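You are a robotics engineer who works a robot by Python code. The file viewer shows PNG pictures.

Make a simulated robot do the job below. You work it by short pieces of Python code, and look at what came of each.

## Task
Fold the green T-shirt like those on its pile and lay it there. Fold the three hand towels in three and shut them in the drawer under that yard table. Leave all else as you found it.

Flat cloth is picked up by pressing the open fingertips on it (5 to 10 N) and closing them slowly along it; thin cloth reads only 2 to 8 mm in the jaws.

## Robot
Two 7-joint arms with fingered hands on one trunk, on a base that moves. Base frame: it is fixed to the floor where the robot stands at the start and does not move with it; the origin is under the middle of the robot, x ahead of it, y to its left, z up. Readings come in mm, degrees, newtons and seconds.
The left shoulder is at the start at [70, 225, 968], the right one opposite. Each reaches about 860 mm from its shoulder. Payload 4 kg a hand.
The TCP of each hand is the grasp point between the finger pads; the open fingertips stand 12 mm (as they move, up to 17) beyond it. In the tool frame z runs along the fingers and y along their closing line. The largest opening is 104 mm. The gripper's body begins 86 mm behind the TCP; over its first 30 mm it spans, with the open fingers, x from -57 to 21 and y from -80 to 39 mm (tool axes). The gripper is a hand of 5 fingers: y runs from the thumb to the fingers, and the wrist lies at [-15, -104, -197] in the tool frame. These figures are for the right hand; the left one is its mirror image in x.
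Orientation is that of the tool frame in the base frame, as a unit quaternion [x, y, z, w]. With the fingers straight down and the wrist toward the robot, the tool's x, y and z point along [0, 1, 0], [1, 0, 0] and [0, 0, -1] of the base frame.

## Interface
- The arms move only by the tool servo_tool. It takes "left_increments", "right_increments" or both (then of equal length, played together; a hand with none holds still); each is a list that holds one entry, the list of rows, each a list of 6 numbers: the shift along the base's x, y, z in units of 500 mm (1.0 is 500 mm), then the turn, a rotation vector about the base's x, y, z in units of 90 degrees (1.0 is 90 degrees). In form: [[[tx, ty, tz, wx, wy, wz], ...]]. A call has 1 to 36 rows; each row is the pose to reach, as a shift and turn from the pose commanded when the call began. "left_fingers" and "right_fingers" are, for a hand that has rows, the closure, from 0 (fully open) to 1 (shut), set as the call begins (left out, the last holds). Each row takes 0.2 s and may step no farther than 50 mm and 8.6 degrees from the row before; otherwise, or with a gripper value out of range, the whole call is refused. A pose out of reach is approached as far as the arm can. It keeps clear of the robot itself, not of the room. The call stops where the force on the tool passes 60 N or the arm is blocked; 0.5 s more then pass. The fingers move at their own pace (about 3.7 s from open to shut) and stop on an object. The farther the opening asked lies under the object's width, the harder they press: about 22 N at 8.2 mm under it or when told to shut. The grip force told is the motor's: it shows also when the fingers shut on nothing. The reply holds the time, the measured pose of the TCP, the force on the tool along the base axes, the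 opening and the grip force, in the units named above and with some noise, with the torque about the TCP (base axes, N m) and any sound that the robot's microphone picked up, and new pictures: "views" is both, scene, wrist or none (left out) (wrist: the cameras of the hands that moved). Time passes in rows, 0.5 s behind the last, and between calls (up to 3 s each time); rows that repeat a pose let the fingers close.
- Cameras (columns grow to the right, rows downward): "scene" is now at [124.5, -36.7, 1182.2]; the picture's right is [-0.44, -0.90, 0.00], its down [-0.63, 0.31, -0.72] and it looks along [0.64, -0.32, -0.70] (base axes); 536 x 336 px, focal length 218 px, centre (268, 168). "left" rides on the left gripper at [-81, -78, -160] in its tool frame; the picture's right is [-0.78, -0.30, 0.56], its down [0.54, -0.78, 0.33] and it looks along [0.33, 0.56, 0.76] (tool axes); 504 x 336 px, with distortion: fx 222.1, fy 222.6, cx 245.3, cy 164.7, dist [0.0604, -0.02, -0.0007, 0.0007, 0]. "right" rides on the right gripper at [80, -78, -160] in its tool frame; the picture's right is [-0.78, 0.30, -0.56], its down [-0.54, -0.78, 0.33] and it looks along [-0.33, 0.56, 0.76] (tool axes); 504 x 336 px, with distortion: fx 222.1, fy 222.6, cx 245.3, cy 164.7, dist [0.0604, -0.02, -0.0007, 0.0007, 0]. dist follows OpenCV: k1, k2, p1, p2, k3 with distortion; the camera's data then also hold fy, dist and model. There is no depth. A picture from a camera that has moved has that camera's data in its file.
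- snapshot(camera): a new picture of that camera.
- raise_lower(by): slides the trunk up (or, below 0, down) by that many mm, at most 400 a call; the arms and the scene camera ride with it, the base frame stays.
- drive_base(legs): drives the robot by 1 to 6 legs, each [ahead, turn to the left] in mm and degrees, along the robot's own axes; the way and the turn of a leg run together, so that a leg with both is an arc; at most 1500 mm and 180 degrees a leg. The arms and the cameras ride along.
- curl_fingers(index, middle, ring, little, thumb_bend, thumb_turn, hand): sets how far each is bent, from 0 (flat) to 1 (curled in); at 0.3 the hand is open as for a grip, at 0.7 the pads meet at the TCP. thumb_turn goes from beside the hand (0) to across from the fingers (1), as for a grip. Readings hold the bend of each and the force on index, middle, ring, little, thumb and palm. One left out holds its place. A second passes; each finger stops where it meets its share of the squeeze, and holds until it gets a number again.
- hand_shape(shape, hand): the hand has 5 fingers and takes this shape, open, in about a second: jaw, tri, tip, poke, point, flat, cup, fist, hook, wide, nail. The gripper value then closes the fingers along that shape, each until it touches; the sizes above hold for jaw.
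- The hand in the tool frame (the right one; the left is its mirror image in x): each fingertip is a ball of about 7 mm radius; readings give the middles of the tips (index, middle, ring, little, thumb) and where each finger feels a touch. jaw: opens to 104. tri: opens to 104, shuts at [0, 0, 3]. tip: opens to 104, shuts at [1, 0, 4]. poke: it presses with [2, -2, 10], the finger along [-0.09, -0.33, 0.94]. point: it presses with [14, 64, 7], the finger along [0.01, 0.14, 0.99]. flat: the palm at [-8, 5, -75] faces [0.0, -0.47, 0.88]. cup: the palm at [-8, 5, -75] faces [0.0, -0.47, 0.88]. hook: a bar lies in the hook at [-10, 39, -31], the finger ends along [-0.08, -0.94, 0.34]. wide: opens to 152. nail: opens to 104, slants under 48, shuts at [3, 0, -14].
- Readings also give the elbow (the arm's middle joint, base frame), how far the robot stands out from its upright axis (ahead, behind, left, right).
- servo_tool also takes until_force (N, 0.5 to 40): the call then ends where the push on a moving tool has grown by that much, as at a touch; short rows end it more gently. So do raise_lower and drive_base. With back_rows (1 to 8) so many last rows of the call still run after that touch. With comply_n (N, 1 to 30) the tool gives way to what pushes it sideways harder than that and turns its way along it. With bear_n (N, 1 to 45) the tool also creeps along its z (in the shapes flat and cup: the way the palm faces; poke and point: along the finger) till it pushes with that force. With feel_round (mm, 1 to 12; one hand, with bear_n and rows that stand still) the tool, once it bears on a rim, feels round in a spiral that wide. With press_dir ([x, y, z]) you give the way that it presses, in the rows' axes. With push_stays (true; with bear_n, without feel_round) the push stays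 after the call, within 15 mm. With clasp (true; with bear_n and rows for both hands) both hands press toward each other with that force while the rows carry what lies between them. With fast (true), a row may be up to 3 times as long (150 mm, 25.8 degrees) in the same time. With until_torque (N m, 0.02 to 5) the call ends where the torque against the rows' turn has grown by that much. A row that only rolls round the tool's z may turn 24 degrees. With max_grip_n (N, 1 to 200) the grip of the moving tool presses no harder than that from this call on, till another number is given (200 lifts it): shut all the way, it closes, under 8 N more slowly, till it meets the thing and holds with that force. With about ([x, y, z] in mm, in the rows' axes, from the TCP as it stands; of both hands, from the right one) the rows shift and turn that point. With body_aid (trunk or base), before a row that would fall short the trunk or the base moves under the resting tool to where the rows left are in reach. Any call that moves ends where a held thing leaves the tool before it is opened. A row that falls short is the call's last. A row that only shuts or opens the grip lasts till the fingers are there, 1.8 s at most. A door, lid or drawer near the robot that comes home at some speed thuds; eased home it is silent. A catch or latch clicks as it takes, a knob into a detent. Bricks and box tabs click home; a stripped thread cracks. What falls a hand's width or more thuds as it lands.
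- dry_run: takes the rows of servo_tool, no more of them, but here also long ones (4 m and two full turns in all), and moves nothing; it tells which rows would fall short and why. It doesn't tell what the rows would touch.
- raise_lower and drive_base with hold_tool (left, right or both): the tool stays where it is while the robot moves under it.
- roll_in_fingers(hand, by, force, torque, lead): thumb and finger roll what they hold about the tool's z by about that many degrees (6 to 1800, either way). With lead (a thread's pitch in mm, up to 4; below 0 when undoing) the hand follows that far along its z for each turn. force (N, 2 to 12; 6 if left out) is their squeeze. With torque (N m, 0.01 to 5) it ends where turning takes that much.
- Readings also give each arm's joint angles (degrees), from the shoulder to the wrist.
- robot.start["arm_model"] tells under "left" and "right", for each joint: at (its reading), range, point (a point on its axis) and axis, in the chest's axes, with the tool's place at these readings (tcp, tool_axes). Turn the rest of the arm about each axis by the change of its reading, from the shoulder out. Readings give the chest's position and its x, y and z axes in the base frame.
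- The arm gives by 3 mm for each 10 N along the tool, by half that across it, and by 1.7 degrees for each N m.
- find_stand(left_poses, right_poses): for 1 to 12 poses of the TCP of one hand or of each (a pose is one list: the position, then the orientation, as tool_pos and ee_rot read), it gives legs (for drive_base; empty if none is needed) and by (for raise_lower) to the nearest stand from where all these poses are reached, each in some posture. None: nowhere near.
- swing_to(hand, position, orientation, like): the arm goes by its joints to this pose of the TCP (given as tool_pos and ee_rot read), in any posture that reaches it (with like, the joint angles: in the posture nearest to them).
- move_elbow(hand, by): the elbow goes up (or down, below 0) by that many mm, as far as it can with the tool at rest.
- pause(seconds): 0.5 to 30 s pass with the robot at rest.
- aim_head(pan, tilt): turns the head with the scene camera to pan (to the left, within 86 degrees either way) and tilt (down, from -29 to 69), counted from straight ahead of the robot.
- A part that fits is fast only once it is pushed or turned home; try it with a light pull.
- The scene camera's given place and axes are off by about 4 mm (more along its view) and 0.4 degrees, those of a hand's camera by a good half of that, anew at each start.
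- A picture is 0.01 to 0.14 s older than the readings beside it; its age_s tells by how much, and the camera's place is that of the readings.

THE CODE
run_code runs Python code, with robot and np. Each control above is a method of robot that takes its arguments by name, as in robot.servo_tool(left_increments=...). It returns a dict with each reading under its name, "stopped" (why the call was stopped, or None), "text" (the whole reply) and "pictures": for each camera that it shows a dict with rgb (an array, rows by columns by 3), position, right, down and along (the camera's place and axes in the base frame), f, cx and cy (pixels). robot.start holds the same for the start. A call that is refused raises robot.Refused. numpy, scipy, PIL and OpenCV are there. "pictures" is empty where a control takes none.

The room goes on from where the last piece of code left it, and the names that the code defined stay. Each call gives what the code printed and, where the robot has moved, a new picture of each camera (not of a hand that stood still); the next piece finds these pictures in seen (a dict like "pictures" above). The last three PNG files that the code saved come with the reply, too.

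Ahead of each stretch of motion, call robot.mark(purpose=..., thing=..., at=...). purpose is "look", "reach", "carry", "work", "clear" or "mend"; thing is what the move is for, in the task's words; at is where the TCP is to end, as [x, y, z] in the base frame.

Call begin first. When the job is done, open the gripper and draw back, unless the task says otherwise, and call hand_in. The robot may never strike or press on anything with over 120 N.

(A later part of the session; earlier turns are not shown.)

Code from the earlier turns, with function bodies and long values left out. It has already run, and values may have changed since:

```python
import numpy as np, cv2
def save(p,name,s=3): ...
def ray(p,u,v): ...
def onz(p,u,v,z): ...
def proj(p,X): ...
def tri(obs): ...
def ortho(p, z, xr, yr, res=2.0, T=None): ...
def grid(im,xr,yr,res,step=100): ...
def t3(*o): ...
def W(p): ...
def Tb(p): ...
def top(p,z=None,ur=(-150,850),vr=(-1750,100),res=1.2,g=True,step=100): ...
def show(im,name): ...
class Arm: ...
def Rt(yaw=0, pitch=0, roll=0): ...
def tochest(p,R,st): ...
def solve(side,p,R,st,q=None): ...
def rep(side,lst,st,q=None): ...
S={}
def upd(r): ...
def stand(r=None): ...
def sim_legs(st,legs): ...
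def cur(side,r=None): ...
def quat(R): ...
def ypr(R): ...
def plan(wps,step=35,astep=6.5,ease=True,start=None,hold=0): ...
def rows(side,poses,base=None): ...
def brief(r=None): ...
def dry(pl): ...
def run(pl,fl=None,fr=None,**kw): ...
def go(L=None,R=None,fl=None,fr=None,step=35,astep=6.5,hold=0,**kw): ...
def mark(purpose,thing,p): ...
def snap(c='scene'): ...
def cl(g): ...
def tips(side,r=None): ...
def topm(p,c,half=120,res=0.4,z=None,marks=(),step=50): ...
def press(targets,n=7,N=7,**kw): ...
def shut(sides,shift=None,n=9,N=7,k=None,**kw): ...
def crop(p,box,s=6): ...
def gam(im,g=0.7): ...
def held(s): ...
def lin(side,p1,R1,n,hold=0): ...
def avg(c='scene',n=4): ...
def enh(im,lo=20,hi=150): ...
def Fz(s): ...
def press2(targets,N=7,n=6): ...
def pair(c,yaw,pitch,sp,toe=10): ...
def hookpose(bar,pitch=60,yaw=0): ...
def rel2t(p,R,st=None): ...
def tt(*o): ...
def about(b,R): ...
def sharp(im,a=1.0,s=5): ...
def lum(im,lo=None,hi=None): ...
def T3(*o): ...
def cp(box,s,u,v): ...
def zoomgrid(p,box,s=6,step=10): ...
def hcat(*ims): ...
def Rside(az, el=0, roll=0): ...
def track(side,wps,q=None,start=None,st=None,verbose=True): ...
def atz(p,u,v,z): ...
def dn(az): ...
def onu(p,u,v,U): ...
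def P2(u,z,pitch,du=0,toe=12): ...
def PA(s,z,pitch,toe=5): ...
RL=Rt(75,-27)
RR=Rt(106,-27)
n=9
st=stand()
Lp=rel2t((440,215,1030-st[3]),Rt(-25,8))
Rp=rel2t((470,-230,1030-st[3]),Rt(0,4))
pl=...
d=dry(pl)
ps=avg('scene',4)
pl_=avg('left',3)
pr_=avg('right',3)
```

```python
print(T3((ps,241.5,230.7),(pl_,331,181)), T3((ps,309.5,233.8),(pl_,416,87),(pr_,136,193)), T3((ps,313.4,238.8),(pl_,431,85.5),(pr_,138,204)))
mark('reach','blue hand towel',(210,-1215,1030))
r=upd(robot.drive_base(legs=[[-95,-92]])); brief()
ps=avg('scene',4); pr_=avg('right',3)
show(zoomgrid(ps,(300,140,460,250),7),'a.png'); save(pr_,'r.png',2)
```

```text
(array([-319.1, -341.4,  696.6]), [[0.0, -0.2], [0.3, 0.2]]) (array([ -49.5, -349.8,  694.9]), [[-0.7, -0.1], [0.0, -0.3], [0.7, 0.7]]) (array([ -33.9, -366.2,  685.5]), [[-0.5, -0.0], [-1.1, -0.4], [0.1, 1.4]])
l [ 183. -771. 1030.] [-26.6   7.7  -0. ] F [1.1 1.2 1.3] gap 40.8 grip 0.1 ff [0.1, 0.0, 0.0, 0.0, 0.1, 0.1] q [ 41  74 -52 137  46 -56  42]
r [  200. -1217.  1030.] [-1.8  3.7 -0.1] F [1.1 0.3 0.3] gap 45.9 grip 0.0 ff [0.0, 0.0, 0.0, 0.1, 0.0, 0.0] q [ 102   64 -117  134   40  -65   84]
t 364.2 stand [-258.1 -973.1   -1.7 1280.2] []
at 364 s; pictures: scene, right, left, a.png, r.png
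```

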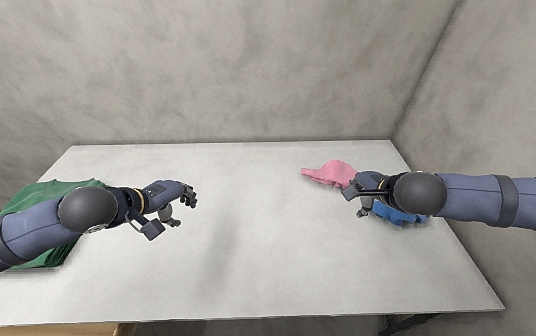

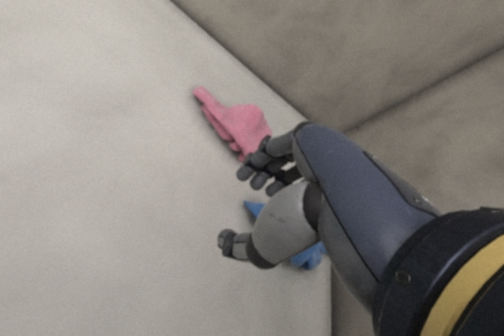

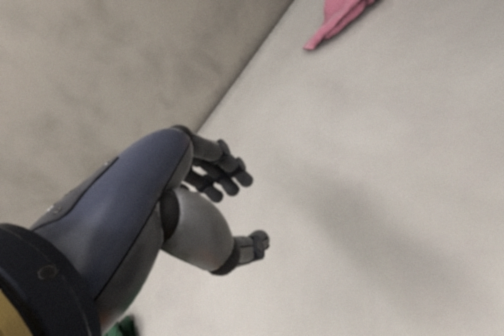

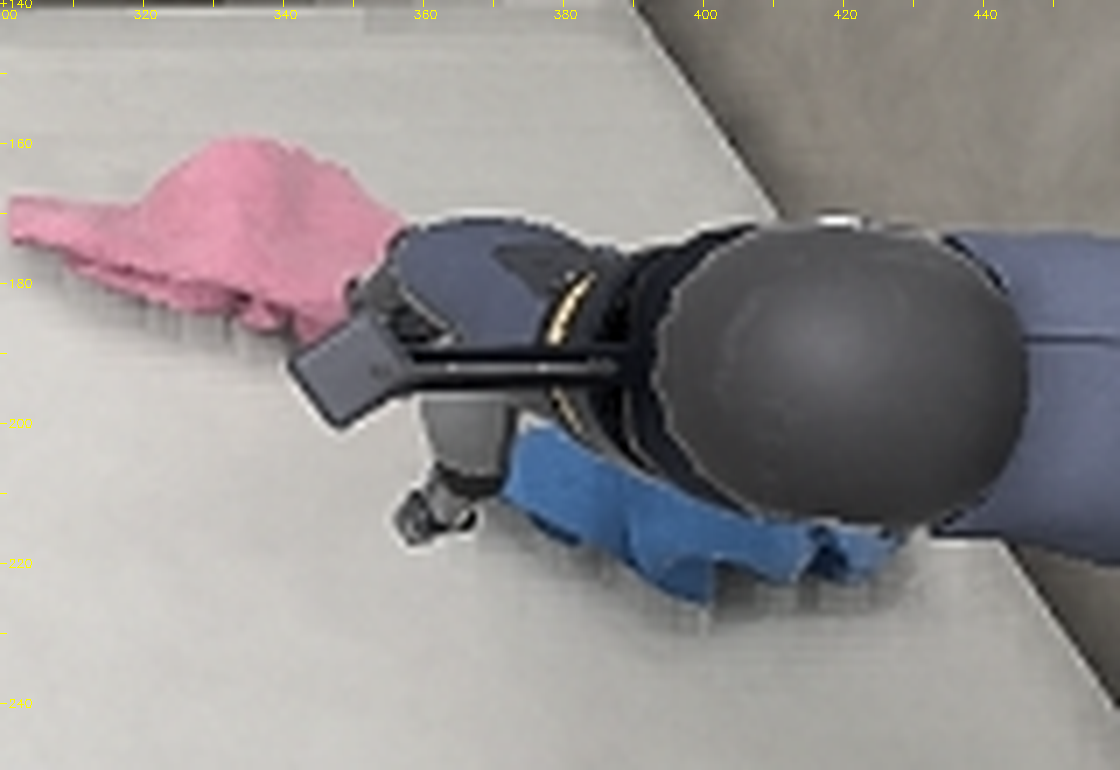

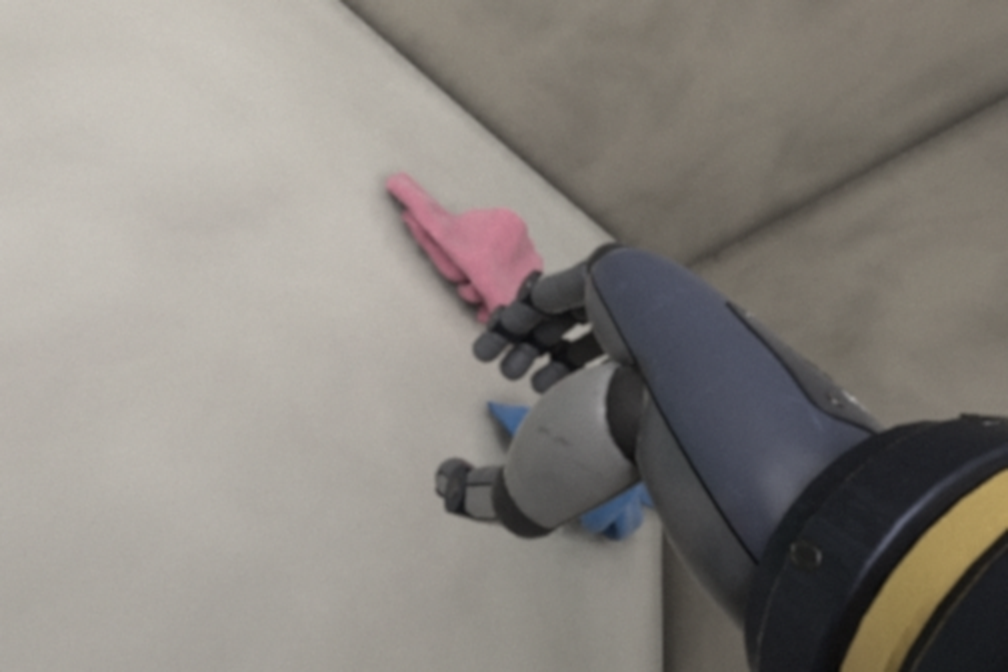

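```python
from PIL import Image
import os
print(os.getcwd(), os.listdir('.'))
im=np.array(Image.open('s.png').convert('RGB')); print(im.shape)
c=im[290:480,600:900]
c=cv2.resize(c,None,fx=4,fy=4,interpolation=cv2.INTER_CUBIC)
Image.fromarray(c).save('b.png')
show(zoomgrid(pr_,(180,70,340,280),5),'r.png')
for z in (805,815,825): print(Tb(onz(pr_,243.5,201.5,z)).round())
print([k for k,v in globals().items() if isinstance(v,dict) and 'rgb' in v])
```

```text
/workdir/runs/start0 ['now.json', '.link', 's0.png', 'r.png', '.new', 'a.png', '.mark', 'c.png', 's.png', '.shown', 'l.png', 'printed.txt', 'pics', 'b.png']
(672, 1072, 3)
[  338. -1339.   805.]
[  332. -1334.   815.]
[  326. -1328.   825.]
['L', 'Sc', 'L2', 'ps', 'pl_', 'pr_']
at 364 s; pictures: b.png, r.png
```

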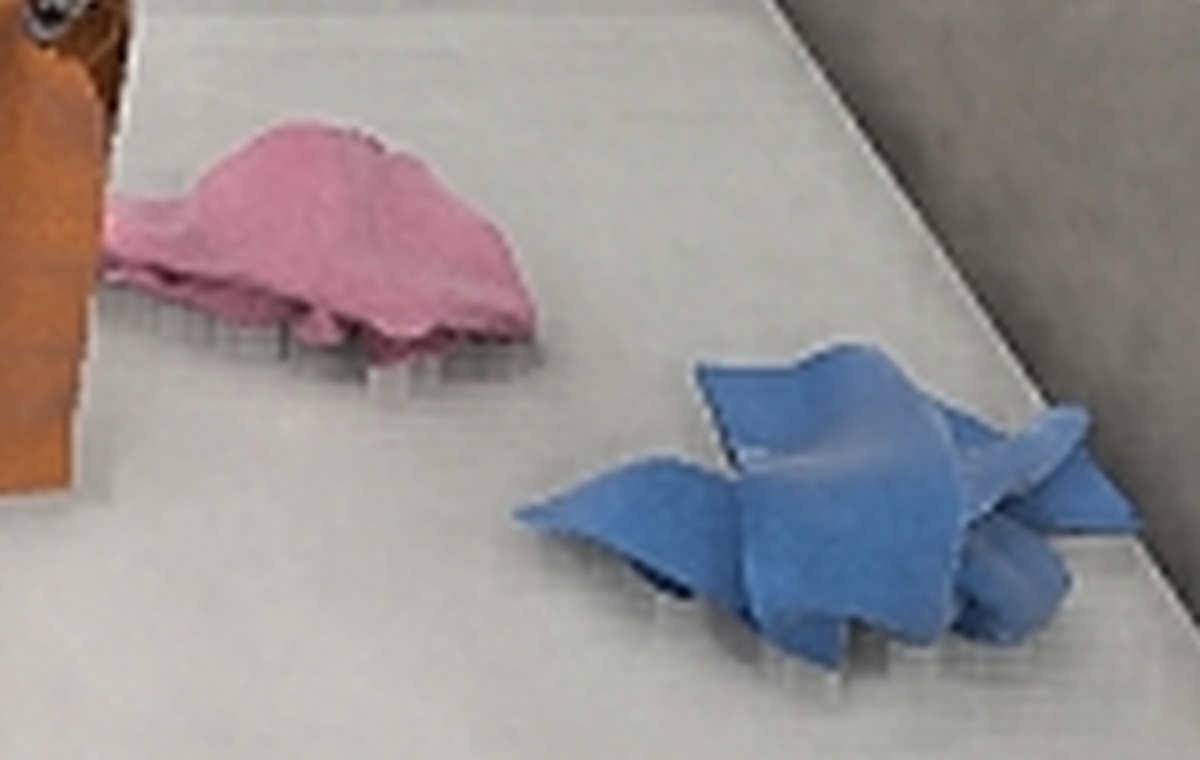

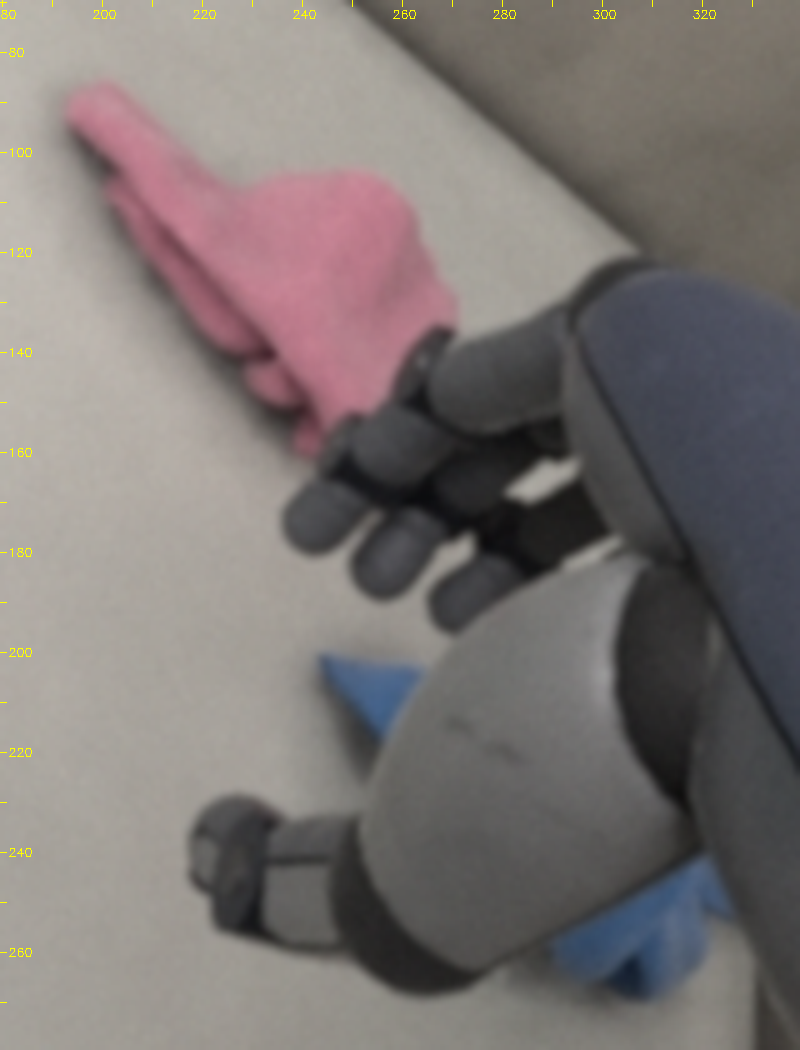

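```python
pr0=pr_
def elb(side): return Tb(np.array(S[side+'_elbow'],float)).round()
print(elb('right'))
tgt=((345,-1400,935),Rt(0,3))
q=track('right',[tgt])
mark('reach','blue hand towel',(335,-1375,815))
pl=plan({'right':[tgt]},step=35)
d=dry(pl); print(d['text'][:40])
assert 'every row' in d['text']
run(pl); brief(); print(elb('right'))
pr_=avg('right',3); save(pr_,'r.png',2)
```

```text
[  -50. -1495.  1305.]
   r worst 0 q [  80   64 -104   85   63  -31   37] elbow [ 229. -513.  -33.]
9 rows: every row is in reach
right fingertips at the last pose, as now bent (base frame): [[684.0, -1390.0, 933.0], [681.0, -1406.0, 933.0], [677.0, -1423.0, 937.0], [676.0, -1438.0, 949.0], [624.0, -1383.0, 930.0]]
every row is in reach
right fingertips a
l [ 184. -771. 1030.] [-26.7   7.7  -0. ] F [0.6 0.2 1.5] gap 40.8 grip 0.1 ff [0.0, 0.1, 0.0, 0.0, 0.1, 0.0] q [ 41  74 -52 137  46 -56  42]
r [  346. -1400.   934.] [-0.   3.   0.1] F [0.9 0.4 1.5] gap 45.9 grip 0.1 ff [0.0, 0.1, 0.0, 0.0, 0.1, 0.0] q [  93   61 -122   84   65  -25   43]
t 366.3 stand [-258.1 -973.1   -1.7 1279.9] []
[  -31. -1486.  1278.]
at 366 s; pictures: scene, right, r.png
```

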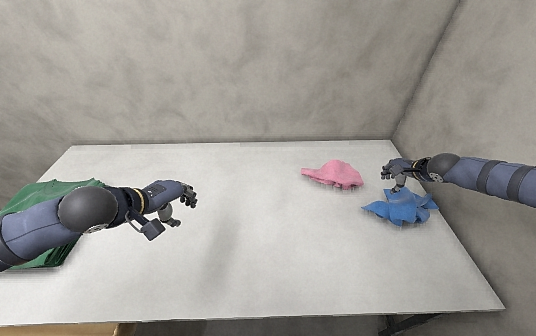

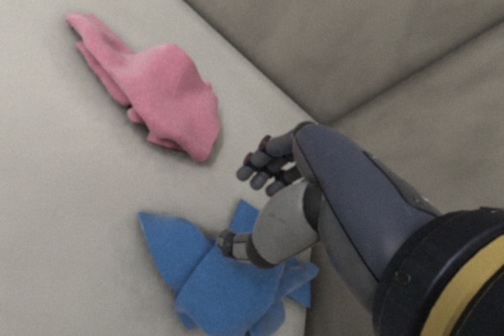

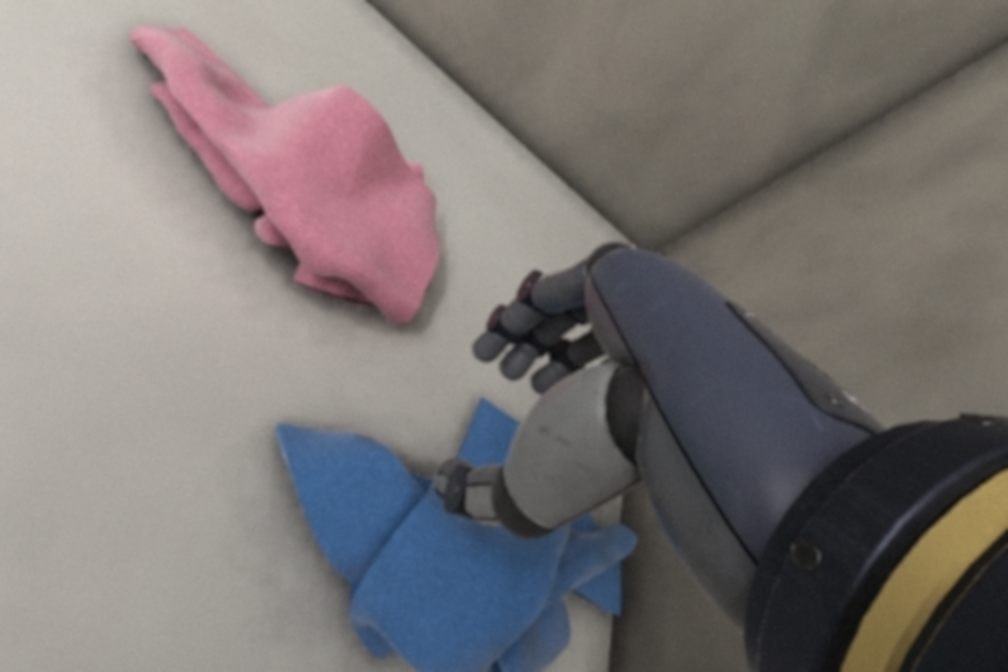

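```python
ps=avg('scene',6); pr_=avg('right',6)
show(zoomgrid(pr_,(125,185,325,336),5),'r.png')
show(zoomgrid(ps,(350,175,450,235),10),'a.png')
show(top(pr_,815,(200,650),(-1650,-1100),0.55,step=50),'t.png')
print(T3((pr0,243.5,201.5),(pr_,138.3,212)))
```

```text
(array([  340.5, -1339.7,   802.8]), [[-0.1, -0.7], [-0.0, 1.3]])
at 366 s; pictures: r.png, a.png, t.png
```

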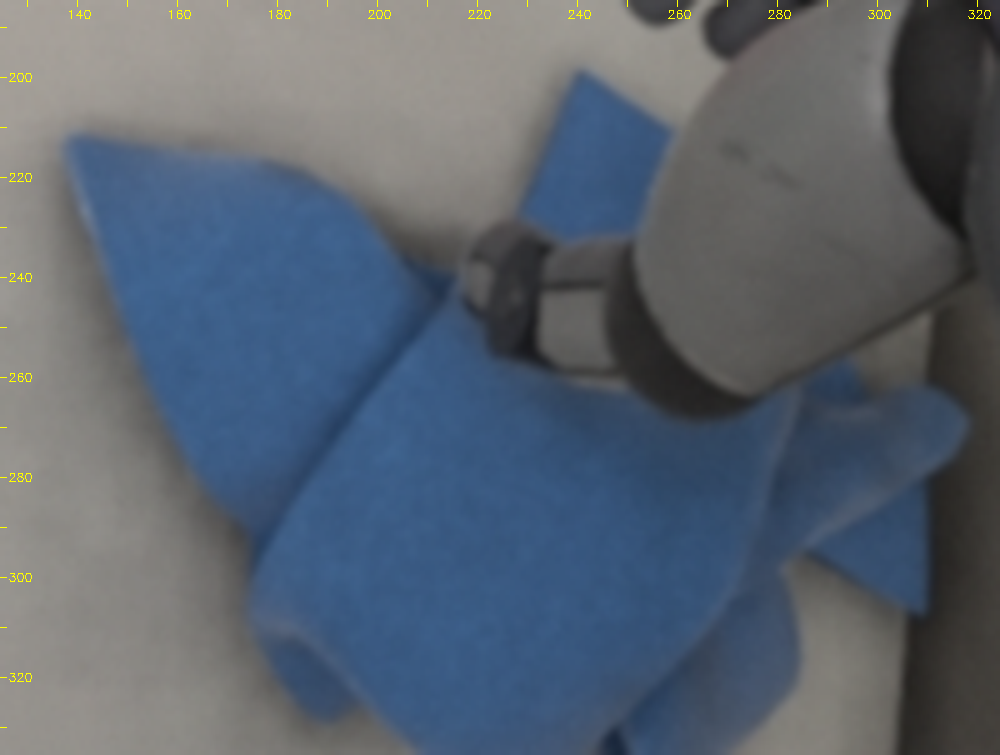

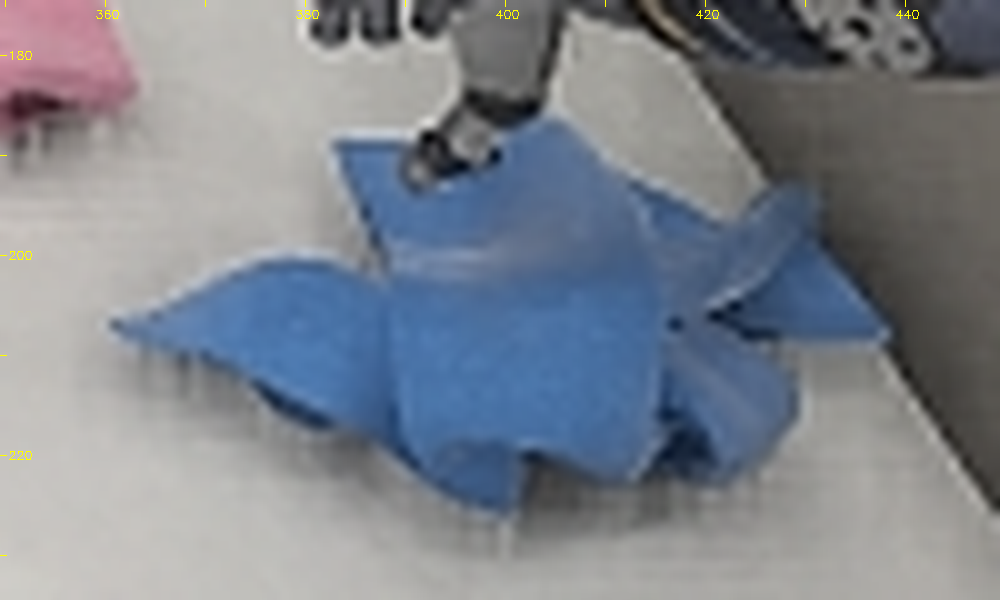

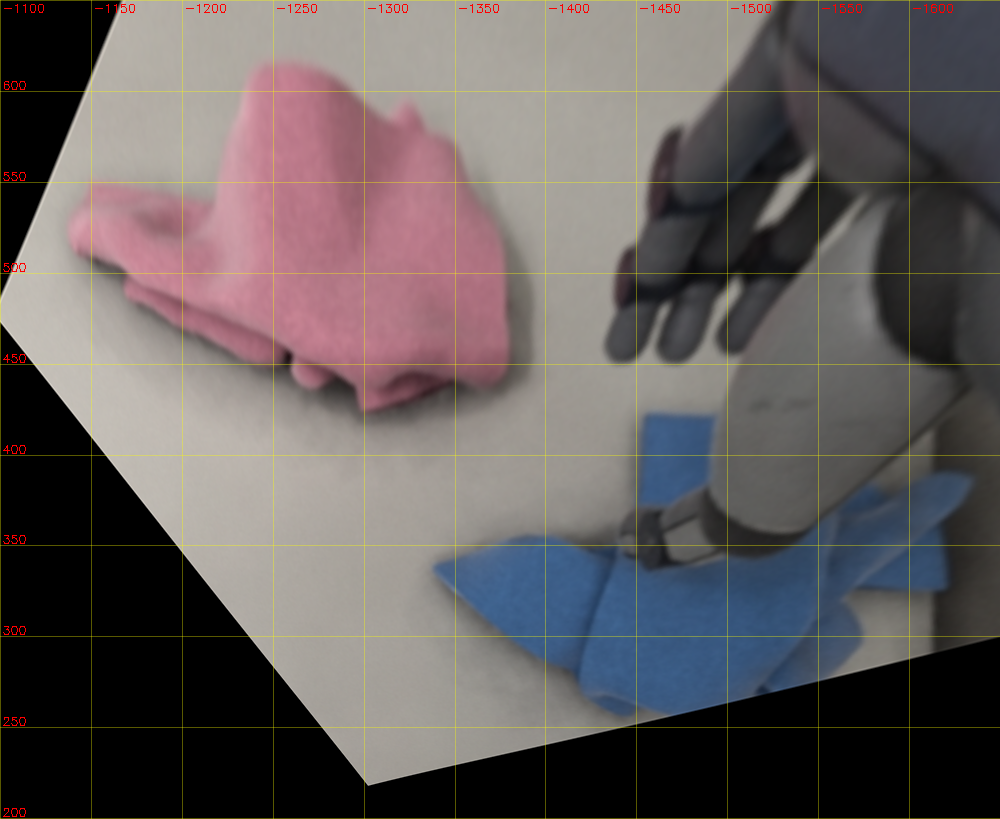

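```python
def curve3(pa,A,pb,B,n=60):
    B=np.array(B,float); t=np.r_[0,np.cumsum(np.linalg.norm(np.diff(B,axis=0),axis=1))]; ts=np.linspace(0,t[-1],n)
    Bs=np.c_[np.interp(ts,t,B[:,0]),np.interp(ts,t,B[:,1])]
    out=[]
    for a in A:
        best=None
        for b in Bs:
            P,e=T3((pa,*a),(pb,*b)); e=np.abs(np.array(e)).sum()
            if best is None or e<best[0]: best=(e,P,b)
        out.append(best[1]); print(a,best[1].round(),round(best[0],1),best[2].round(1))
    return np.array(out)
print('A',T3((ps,382.7,188.7),(pr_,240.5,198.3)),'C',T3((ps,438.3,208),(pr_,309.5,307.5)),'tip',T3((ps,360,207),(pr_,138.3,212),(pr0,243.5,201.5)))
E=curve3(pr_,[(240.5,198.3),(235,212),(229,227),(215,243),(200,258),(187,278),(175,300)],ps,[(382.7,188.7),(385,194.5),(387.5,200.5),(388.5,204),(389,211),(390,217),(393,222.5),(399.5,226)])
print(np.linalg.norm(np.diff(E,axis=0),axis=1).sum())
print(T3((ps,399.8,226),(pr_,191,329)))
print(Tb(onz(pr_,258,210,805)).round())
```

```text
A (array([  426.3, -1460.9,   805.6]), [[-0.6, -0.3], [0.5, 1.5]]) C (array([  331.3, -1643. ,   795.3]), [[-0.2, 0.1], [0.6, 0.1]]) tip (array([  339.7, -1339.9,   804.2]), [[-0.3, -0.1], [0.1, 1.8], [0.3, -0.5]])
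(240.5, 198.3) [  426. -1461.   806.] 2.9 [382.7 188.7]
(235, 212) [  395. -1450.   820.] 0.0 [384.  192.1]
(229, 227) [  371. -1448.   821.] 0.5 [386.  196.8]
(215, 243) [  332. -1421.   858.] 0.4 [387.1 199.5]
(200, 258) [  304. -1397.   892.] 0.0 [387.4 200.2]
(187, 278) [  286. -1391.   898.] 0.0 [388.4 203.7]
(175, 300) [  272. -1399.   867.] 0.1 [389.2 212.4]
224.98771629495388
(array([  256. , -1454. ,   803.5]), [[-0.5, -0.0], [1.1, 1.1]])
[  427. -1497.   805.]
at 366 s; pictures: none, as the robot has not moved
```

```python
Rg=Rt(-30,2); P=np.array([391,-1483,0.])
mark('reach','blue hand towel',(391,-1483,815))
pl=plan({'right':[((384,-1466,915),Rt(-22,2)),((392,-1483,868),Rg),((391,-1483,830),Rg)]},step=28,astep=6.5)
d=dry(pl); print(d['text'][:40])
assert 'every row' in d['text']
run(pl,fr=cl(40)); brief(); print(elb('right'))
pr_=avg('right',3); save(pr_,'r.png',2)
print(tips('right').round())
show(topm(pr_,(400,-1470),half=110,res=0.3,z=808,marks=[t[:2] for t in tips('right')]),'t.png')
```

```text
9 rows: every row is in reach
right fingertips at the last pose, as now bent (base frame): [[706.0, -1496.0, 828.0], [695.0, -1509.0, 828.0], [683.0, -1521.0, 832.0], [675.0, -1534.0, 844.0], [657.0, -1460.0, 826.0]]
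every row is in reach
right fingertips a
l [ 183. -771. 1030.] [-26.7   7.7  -0. ] F [1.  0.2 1.8] gap 40.8 grip 0.1 ff [0.0, 0.0, 0.0, 0.0, 0.0, 0.0] q [ 41  74 -52 137  46 -56  42]
r [  390. -1483.   830.] [-29.8   1.7   0.1] F [1.3 0.4 0.6] gap 40.5 grip 0.0 ff [0.0, 0.0, 0.1, 0.0, 0.0, 0.1] q [  75   44 -120   49   64  -25   67]
t 368.6 stand [-258.1 -973.1   -1.7 1280.3] []
[   35. -1421.  1205.]
[[  417. -1491.   828.]
 [  408. -1506.   827.]
 [  400. -1522.   831.]
 [  394. -1534.   844.]
 [  367. -1469.   827.]]
at 369 s; pictures: scene, right, r.png, t.png
```

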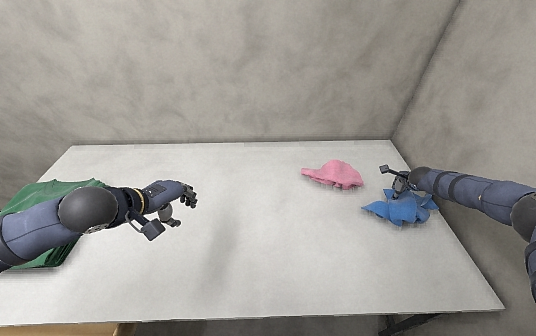

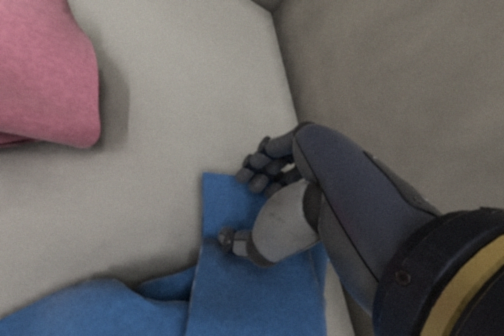

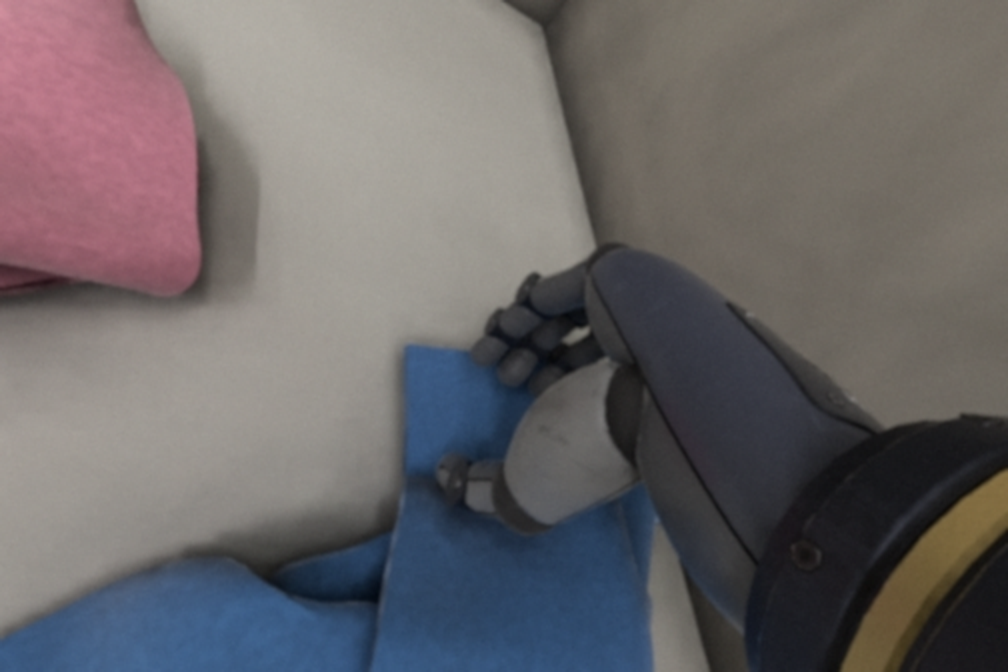

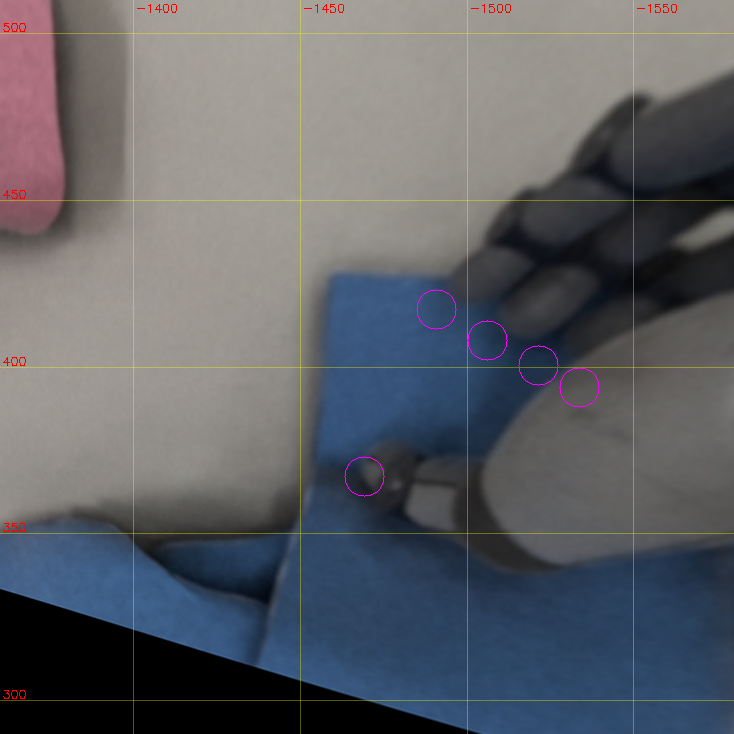

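```python
press2({'right':((391,-1482,816),Rg)},N=9,n=6); brief()
mark('work','blue hand towel',(391,-1482,815))
shut(['right'],None,n=9,N=9); brief(); print(held('right'),S['right_fingertips'])
pr_=avg('right',2); save(pr_,'r.png',2)
```

```text
l [ 182. -770. 1030.] [-26.6   7.7  -0. ] F [0.5 0.  2. ] gap 40.8 grip 0.1 ff [0.0, 0.0, 0.1, 0.1, 0.0, 0.0] q [ 41  74 -52 137  46 -56  42]
r [  391. -1482.   816.] [-30.3   2.3   0. ] F [ 0.1  0.2 10. ] gap 39.3 grip 0.0 ff [0.1, 0.0, 0.0, 0.1, 0.0, 0.0] q [  72   42 -119   45   63  -24   68]
t 370.0 stand [-258.1 -973.1   -1.7 1280.3] []
l [ 182. -770. 1030.] [-26.6   7.7  -0. ] F [0.3 0.3 2. ] gap 40.8 grip 0.0 ff [0.1, 0.1, 0.1, 0.0, 0.1, 0.0] q [ 41  74 -52 137  46 -56  42]
r [  392. -1482.   813.] [-30.4   2.8   0. ] F [ 0.9 -0.4  9.2] gap 0.0 grip 21.7 ff [0.1, 0.0, 0.0, 0.1, 0.0, 0.0] q [  71   41 -118   44   62  -24   69]
t 374.3 stand [-258.1 -973.1   -1.7 1280.3] []
{'thumb': [-1.1, 0.8, 1.2], 'index': [8.2, 3.0, 4.2], 'middle': [-12.7, -3.6, 3.5], 'gap': 0.0} [[8.2, 3.0, 4.2], [-12.7, -3.6, 3.5], [-27.9, 0.2, 1.2], [-41.5, 0.8, -12.1], [-1.1, 0.8, 1.2]]
at 374 s; pictures: scene, right, r.png
```

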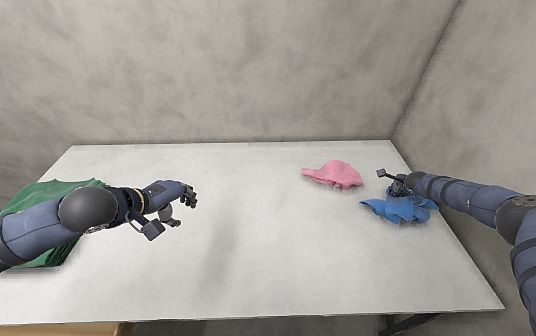

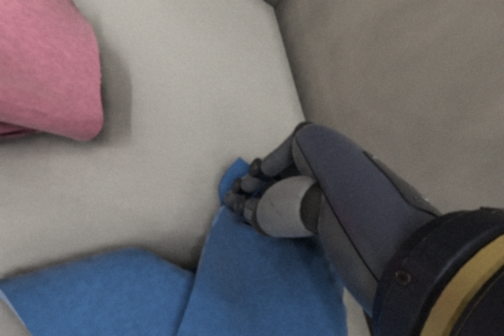

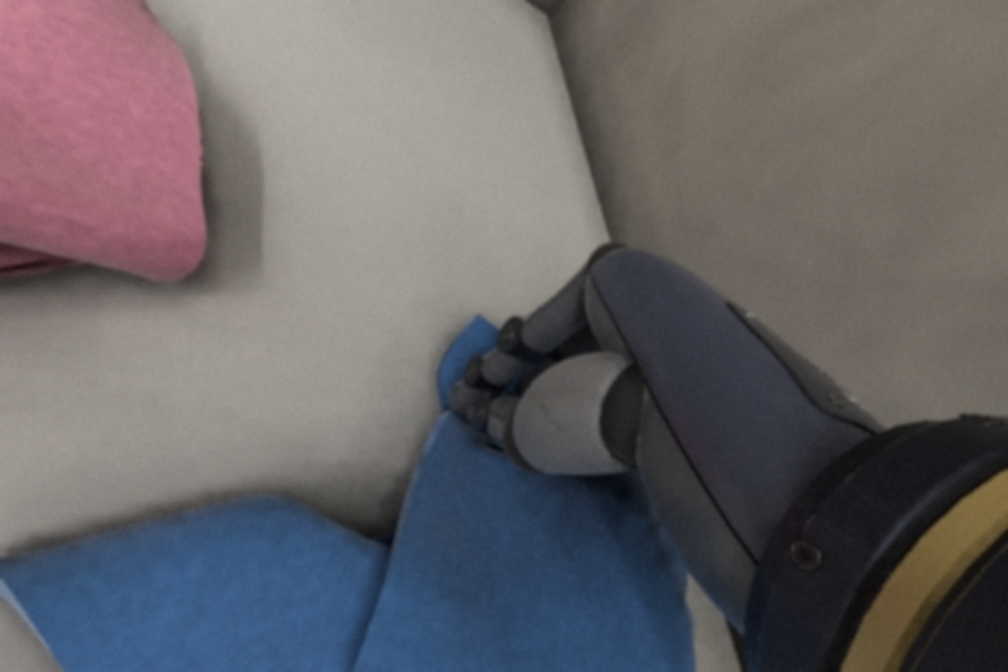

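```python
pr_=avg('right',5)
show(zoomgrid(pr_,(170,130,330,280),6),'r.png')
show(topm(pr_,(400,-1470),half=110,res=0.3,z=808,marks=[t[:2] for t in tips('right')]),'t.png')
print(tips('right').round(1))
```

```text
[[  399.3 -1477.    808.8]
 [  383.  -1491.6   809.1]
 [  378.5 -1506.6   811.6]
 [  371.6 -1518.3   824.9]
 [  392.6 -1483.8   811.6]]
at 374 s; pictures: r.png, t.png
```

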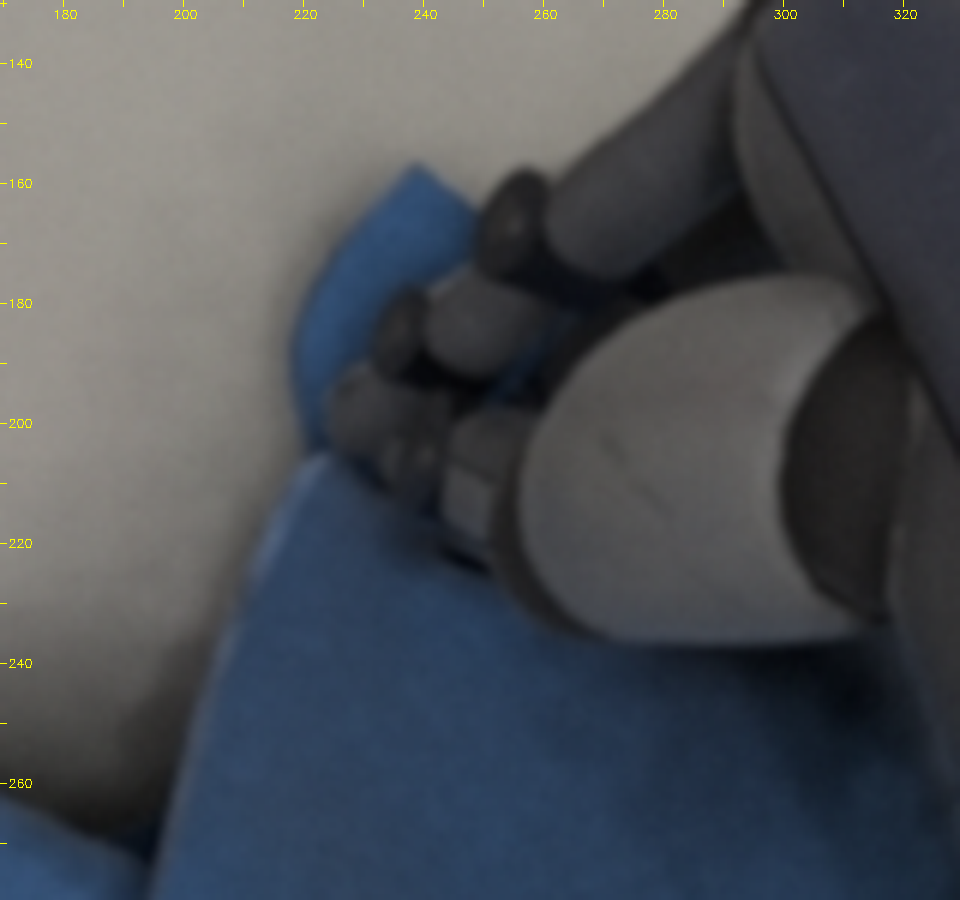

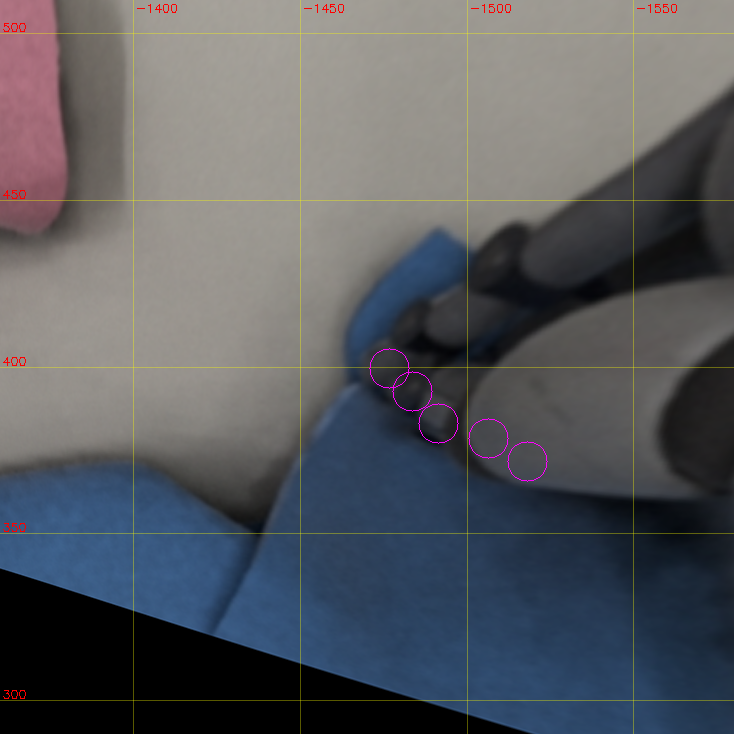

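```python
mark('mend','blue hand towel',(398,-1490,838))
p,R=cur('right')
run({'right':[(p+[0,0,10],R),(p+[0,0,22],R)]})
pl=lin('right',np.array([396,-1492,840.]),Rt(-15,1),6,hold=2)
run(pl if isinstance(pl,dict) else {'right':pl},fr=cl(54)); brief()
pr_=avg('right',4); save(pr_,'r.png',2)
print(tips('right').round())
show(topm(pr_,(400,-1480),half=110,res=0.3,z=808,marks=[t[:2] for t in tips('right')]),'t.png')
```

```text
l [ 184. -771. 1030.] [-26.7   7.7  -0. ] F [0.1 0.5 2.1] gap 40.8 grip 0.1 ff [0.0, 0.0, 0.0, 0.0, 0.1, 0.0] q [ 41  74 -52 137  46 -56  42]
r [  396. -1493.   840.] [-14.9   0.8   0.2] F [-0.1  1.3  0.2] gap 53.7 grip 0.0 ff [0.1, 0.0, 0.0, 0.0, 0.0, 0.0] q [  71   45 -108   42   94  -22   18]
t 377.3 stand [-258.1 -973.1   -1.7 1280.3] []
[[  430. -1496.   836.]
 [  426. -1512.   835.]
 [  423. -1528.   840.]
 [  420. -1544.   851.]
 [  362. -1484.   836.]]
at 377 s; pictures: scene, right, r.png, t.png
```

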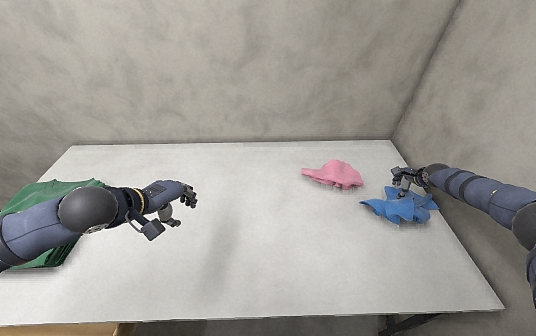

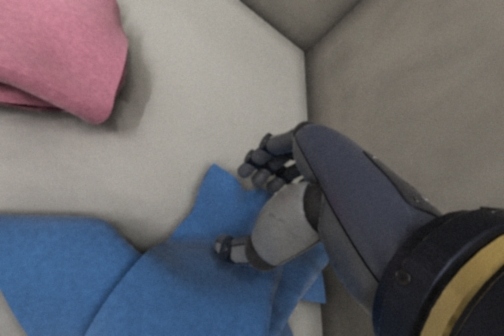

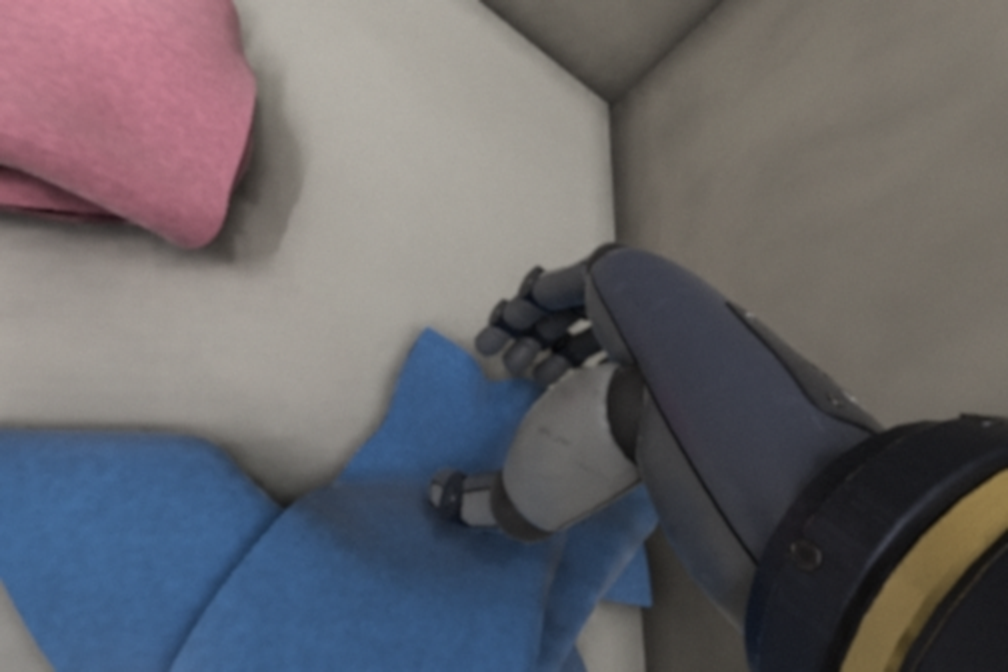

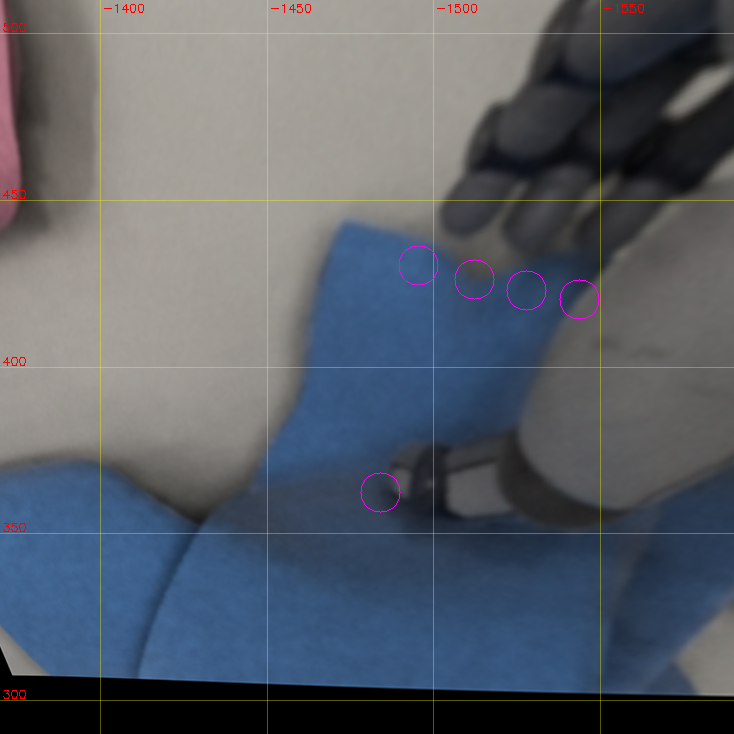

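```python
Rg=Rt(-38,1.5)
mark('mend','blue hand towel',(389,-1486,815))
go(R=[((390,-1487,834),Rt(-34,1.5)),((389,-1486,824),Rg)],fr=cl(57),step=10,astep=7)
press2({'right':((389,-1486,816),Rg)},N=9,n=6); brief()
pr_=avg('right',4); save(pr_,'r.png',2)
print(tips('right').round(1))
show(topm(pr_,(400,-1480),half=110,res=0.3,z=807,marks=[t[:2] for t in tips('right')]),'t.png')
```

```text
l [ 183. -771. 1030.] [-26.6   7.7  -0. ] F [-0.6  0.6  1.8] gap 40.8 grip 0.0 ff [0.0, 0.0, 0.0, 0.0, 0.0, 0.0] q [ 41  74 -52 137  46 -56  42]
r [  390. -1486.   814.] [-38.4   1.3   0.2] F [ 1.5 -0.1  9.6] gap 56.1 grip 0.0 ff [0.0, 0.0, 0.1, 0.0, 0.0, 0.1] q [  73   40 -120   44   64  -29   76]
t 380.6 stand [-258.1 -973.1   -1.7 1280.1] []
[[  420.6 -1502.6   810.3]
 [  410.6 -1516.3   809.7]
 [  400.7 -1529.    815.4]
 [  391.5 -1543.1   826.7]
 [  360.3 -1462.    809.6]]
at 381 s; pictures: scene, right, r.png, t.png
```

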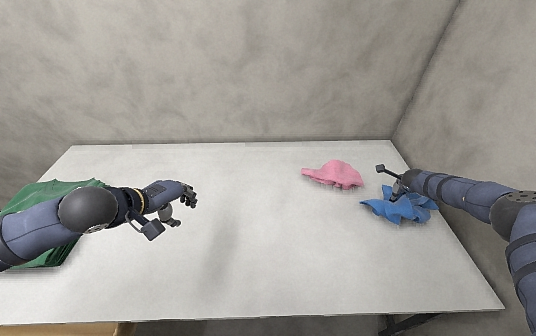

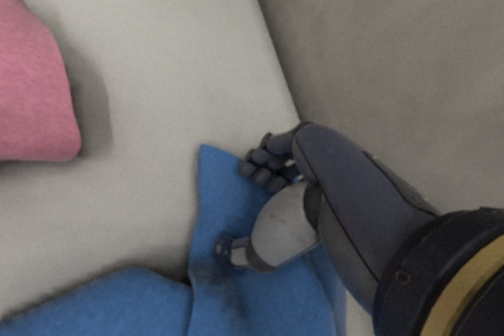

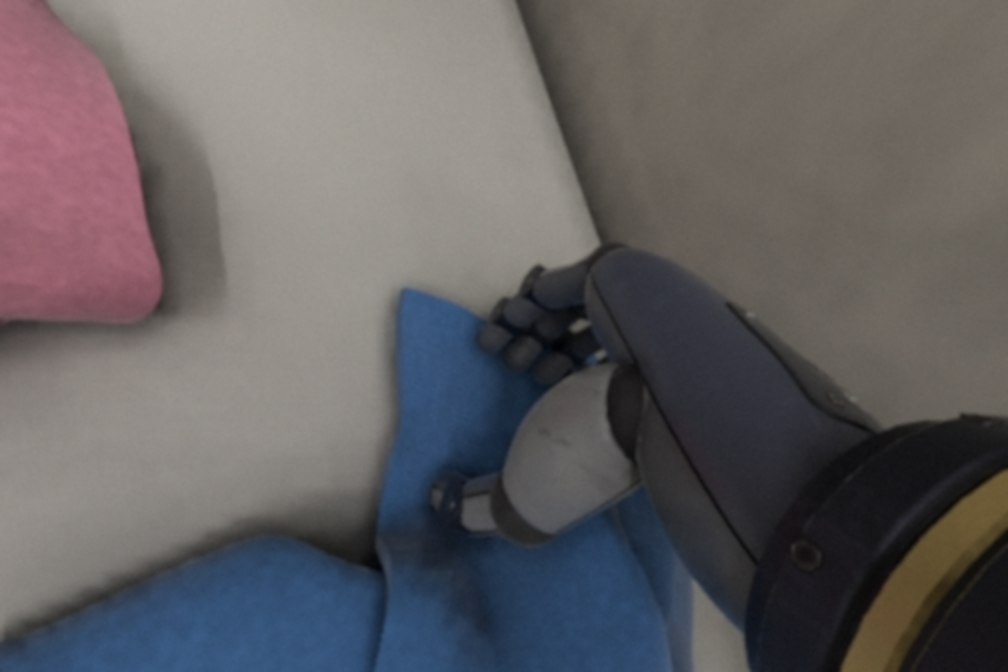

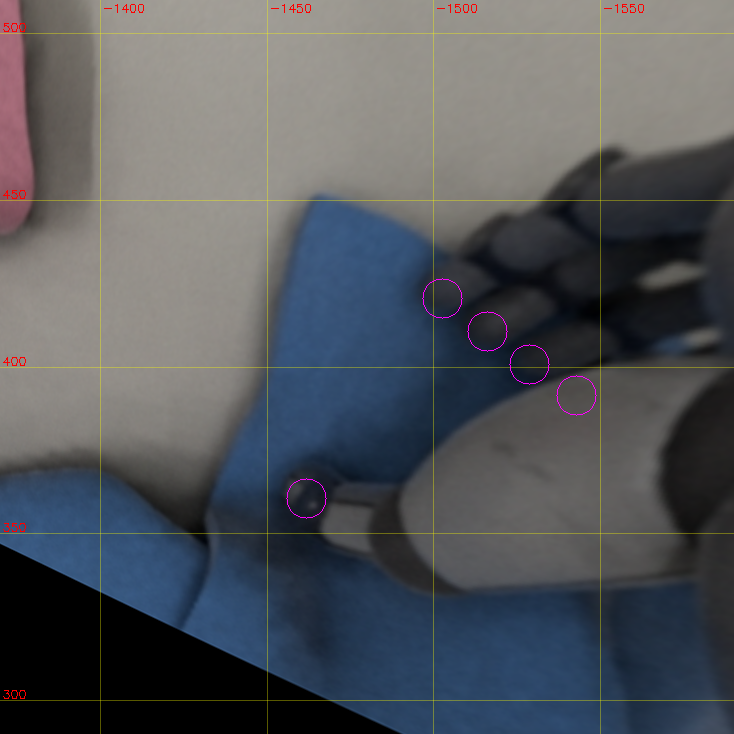

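```python
shut(['right'],None,n=11,N=9); brief(); print(held('right'))
pr_=avg('right',2); save(pr_,'r.png',2)
```

```text
l [ 182. -770. 1030.] [-26.6   7.7  -0. ] F [-0.9  0.7  1.8] gap 40.8 grip 0.1 ff [0.1, 0.0, 0.0, 0.0, 0.0, 0.0] q [ 41  74 -52 137  46 -56  42]
r [  390. -1486.   814.] [-38.4   1.5   0.1] F [ 0.8 -0.1  9.1] gap 0.0 grip 22.0 ff [0.1, 0.0, 0.0, 0.1, 0.0, 0.0] q [  73   40 -120   44   64  -29   76]
t 385.2 stand [-258.1 -973.1   -1.7 1280.1] []
{'thumb': [-0.1, -14.2, 3.5], 'index': [6.3, 3.4, 4.1], 'middle': [-12.6, 0.4, 4.1], 'gap': 0.0}
at 385 s; pictures: scene, right, r.png
```

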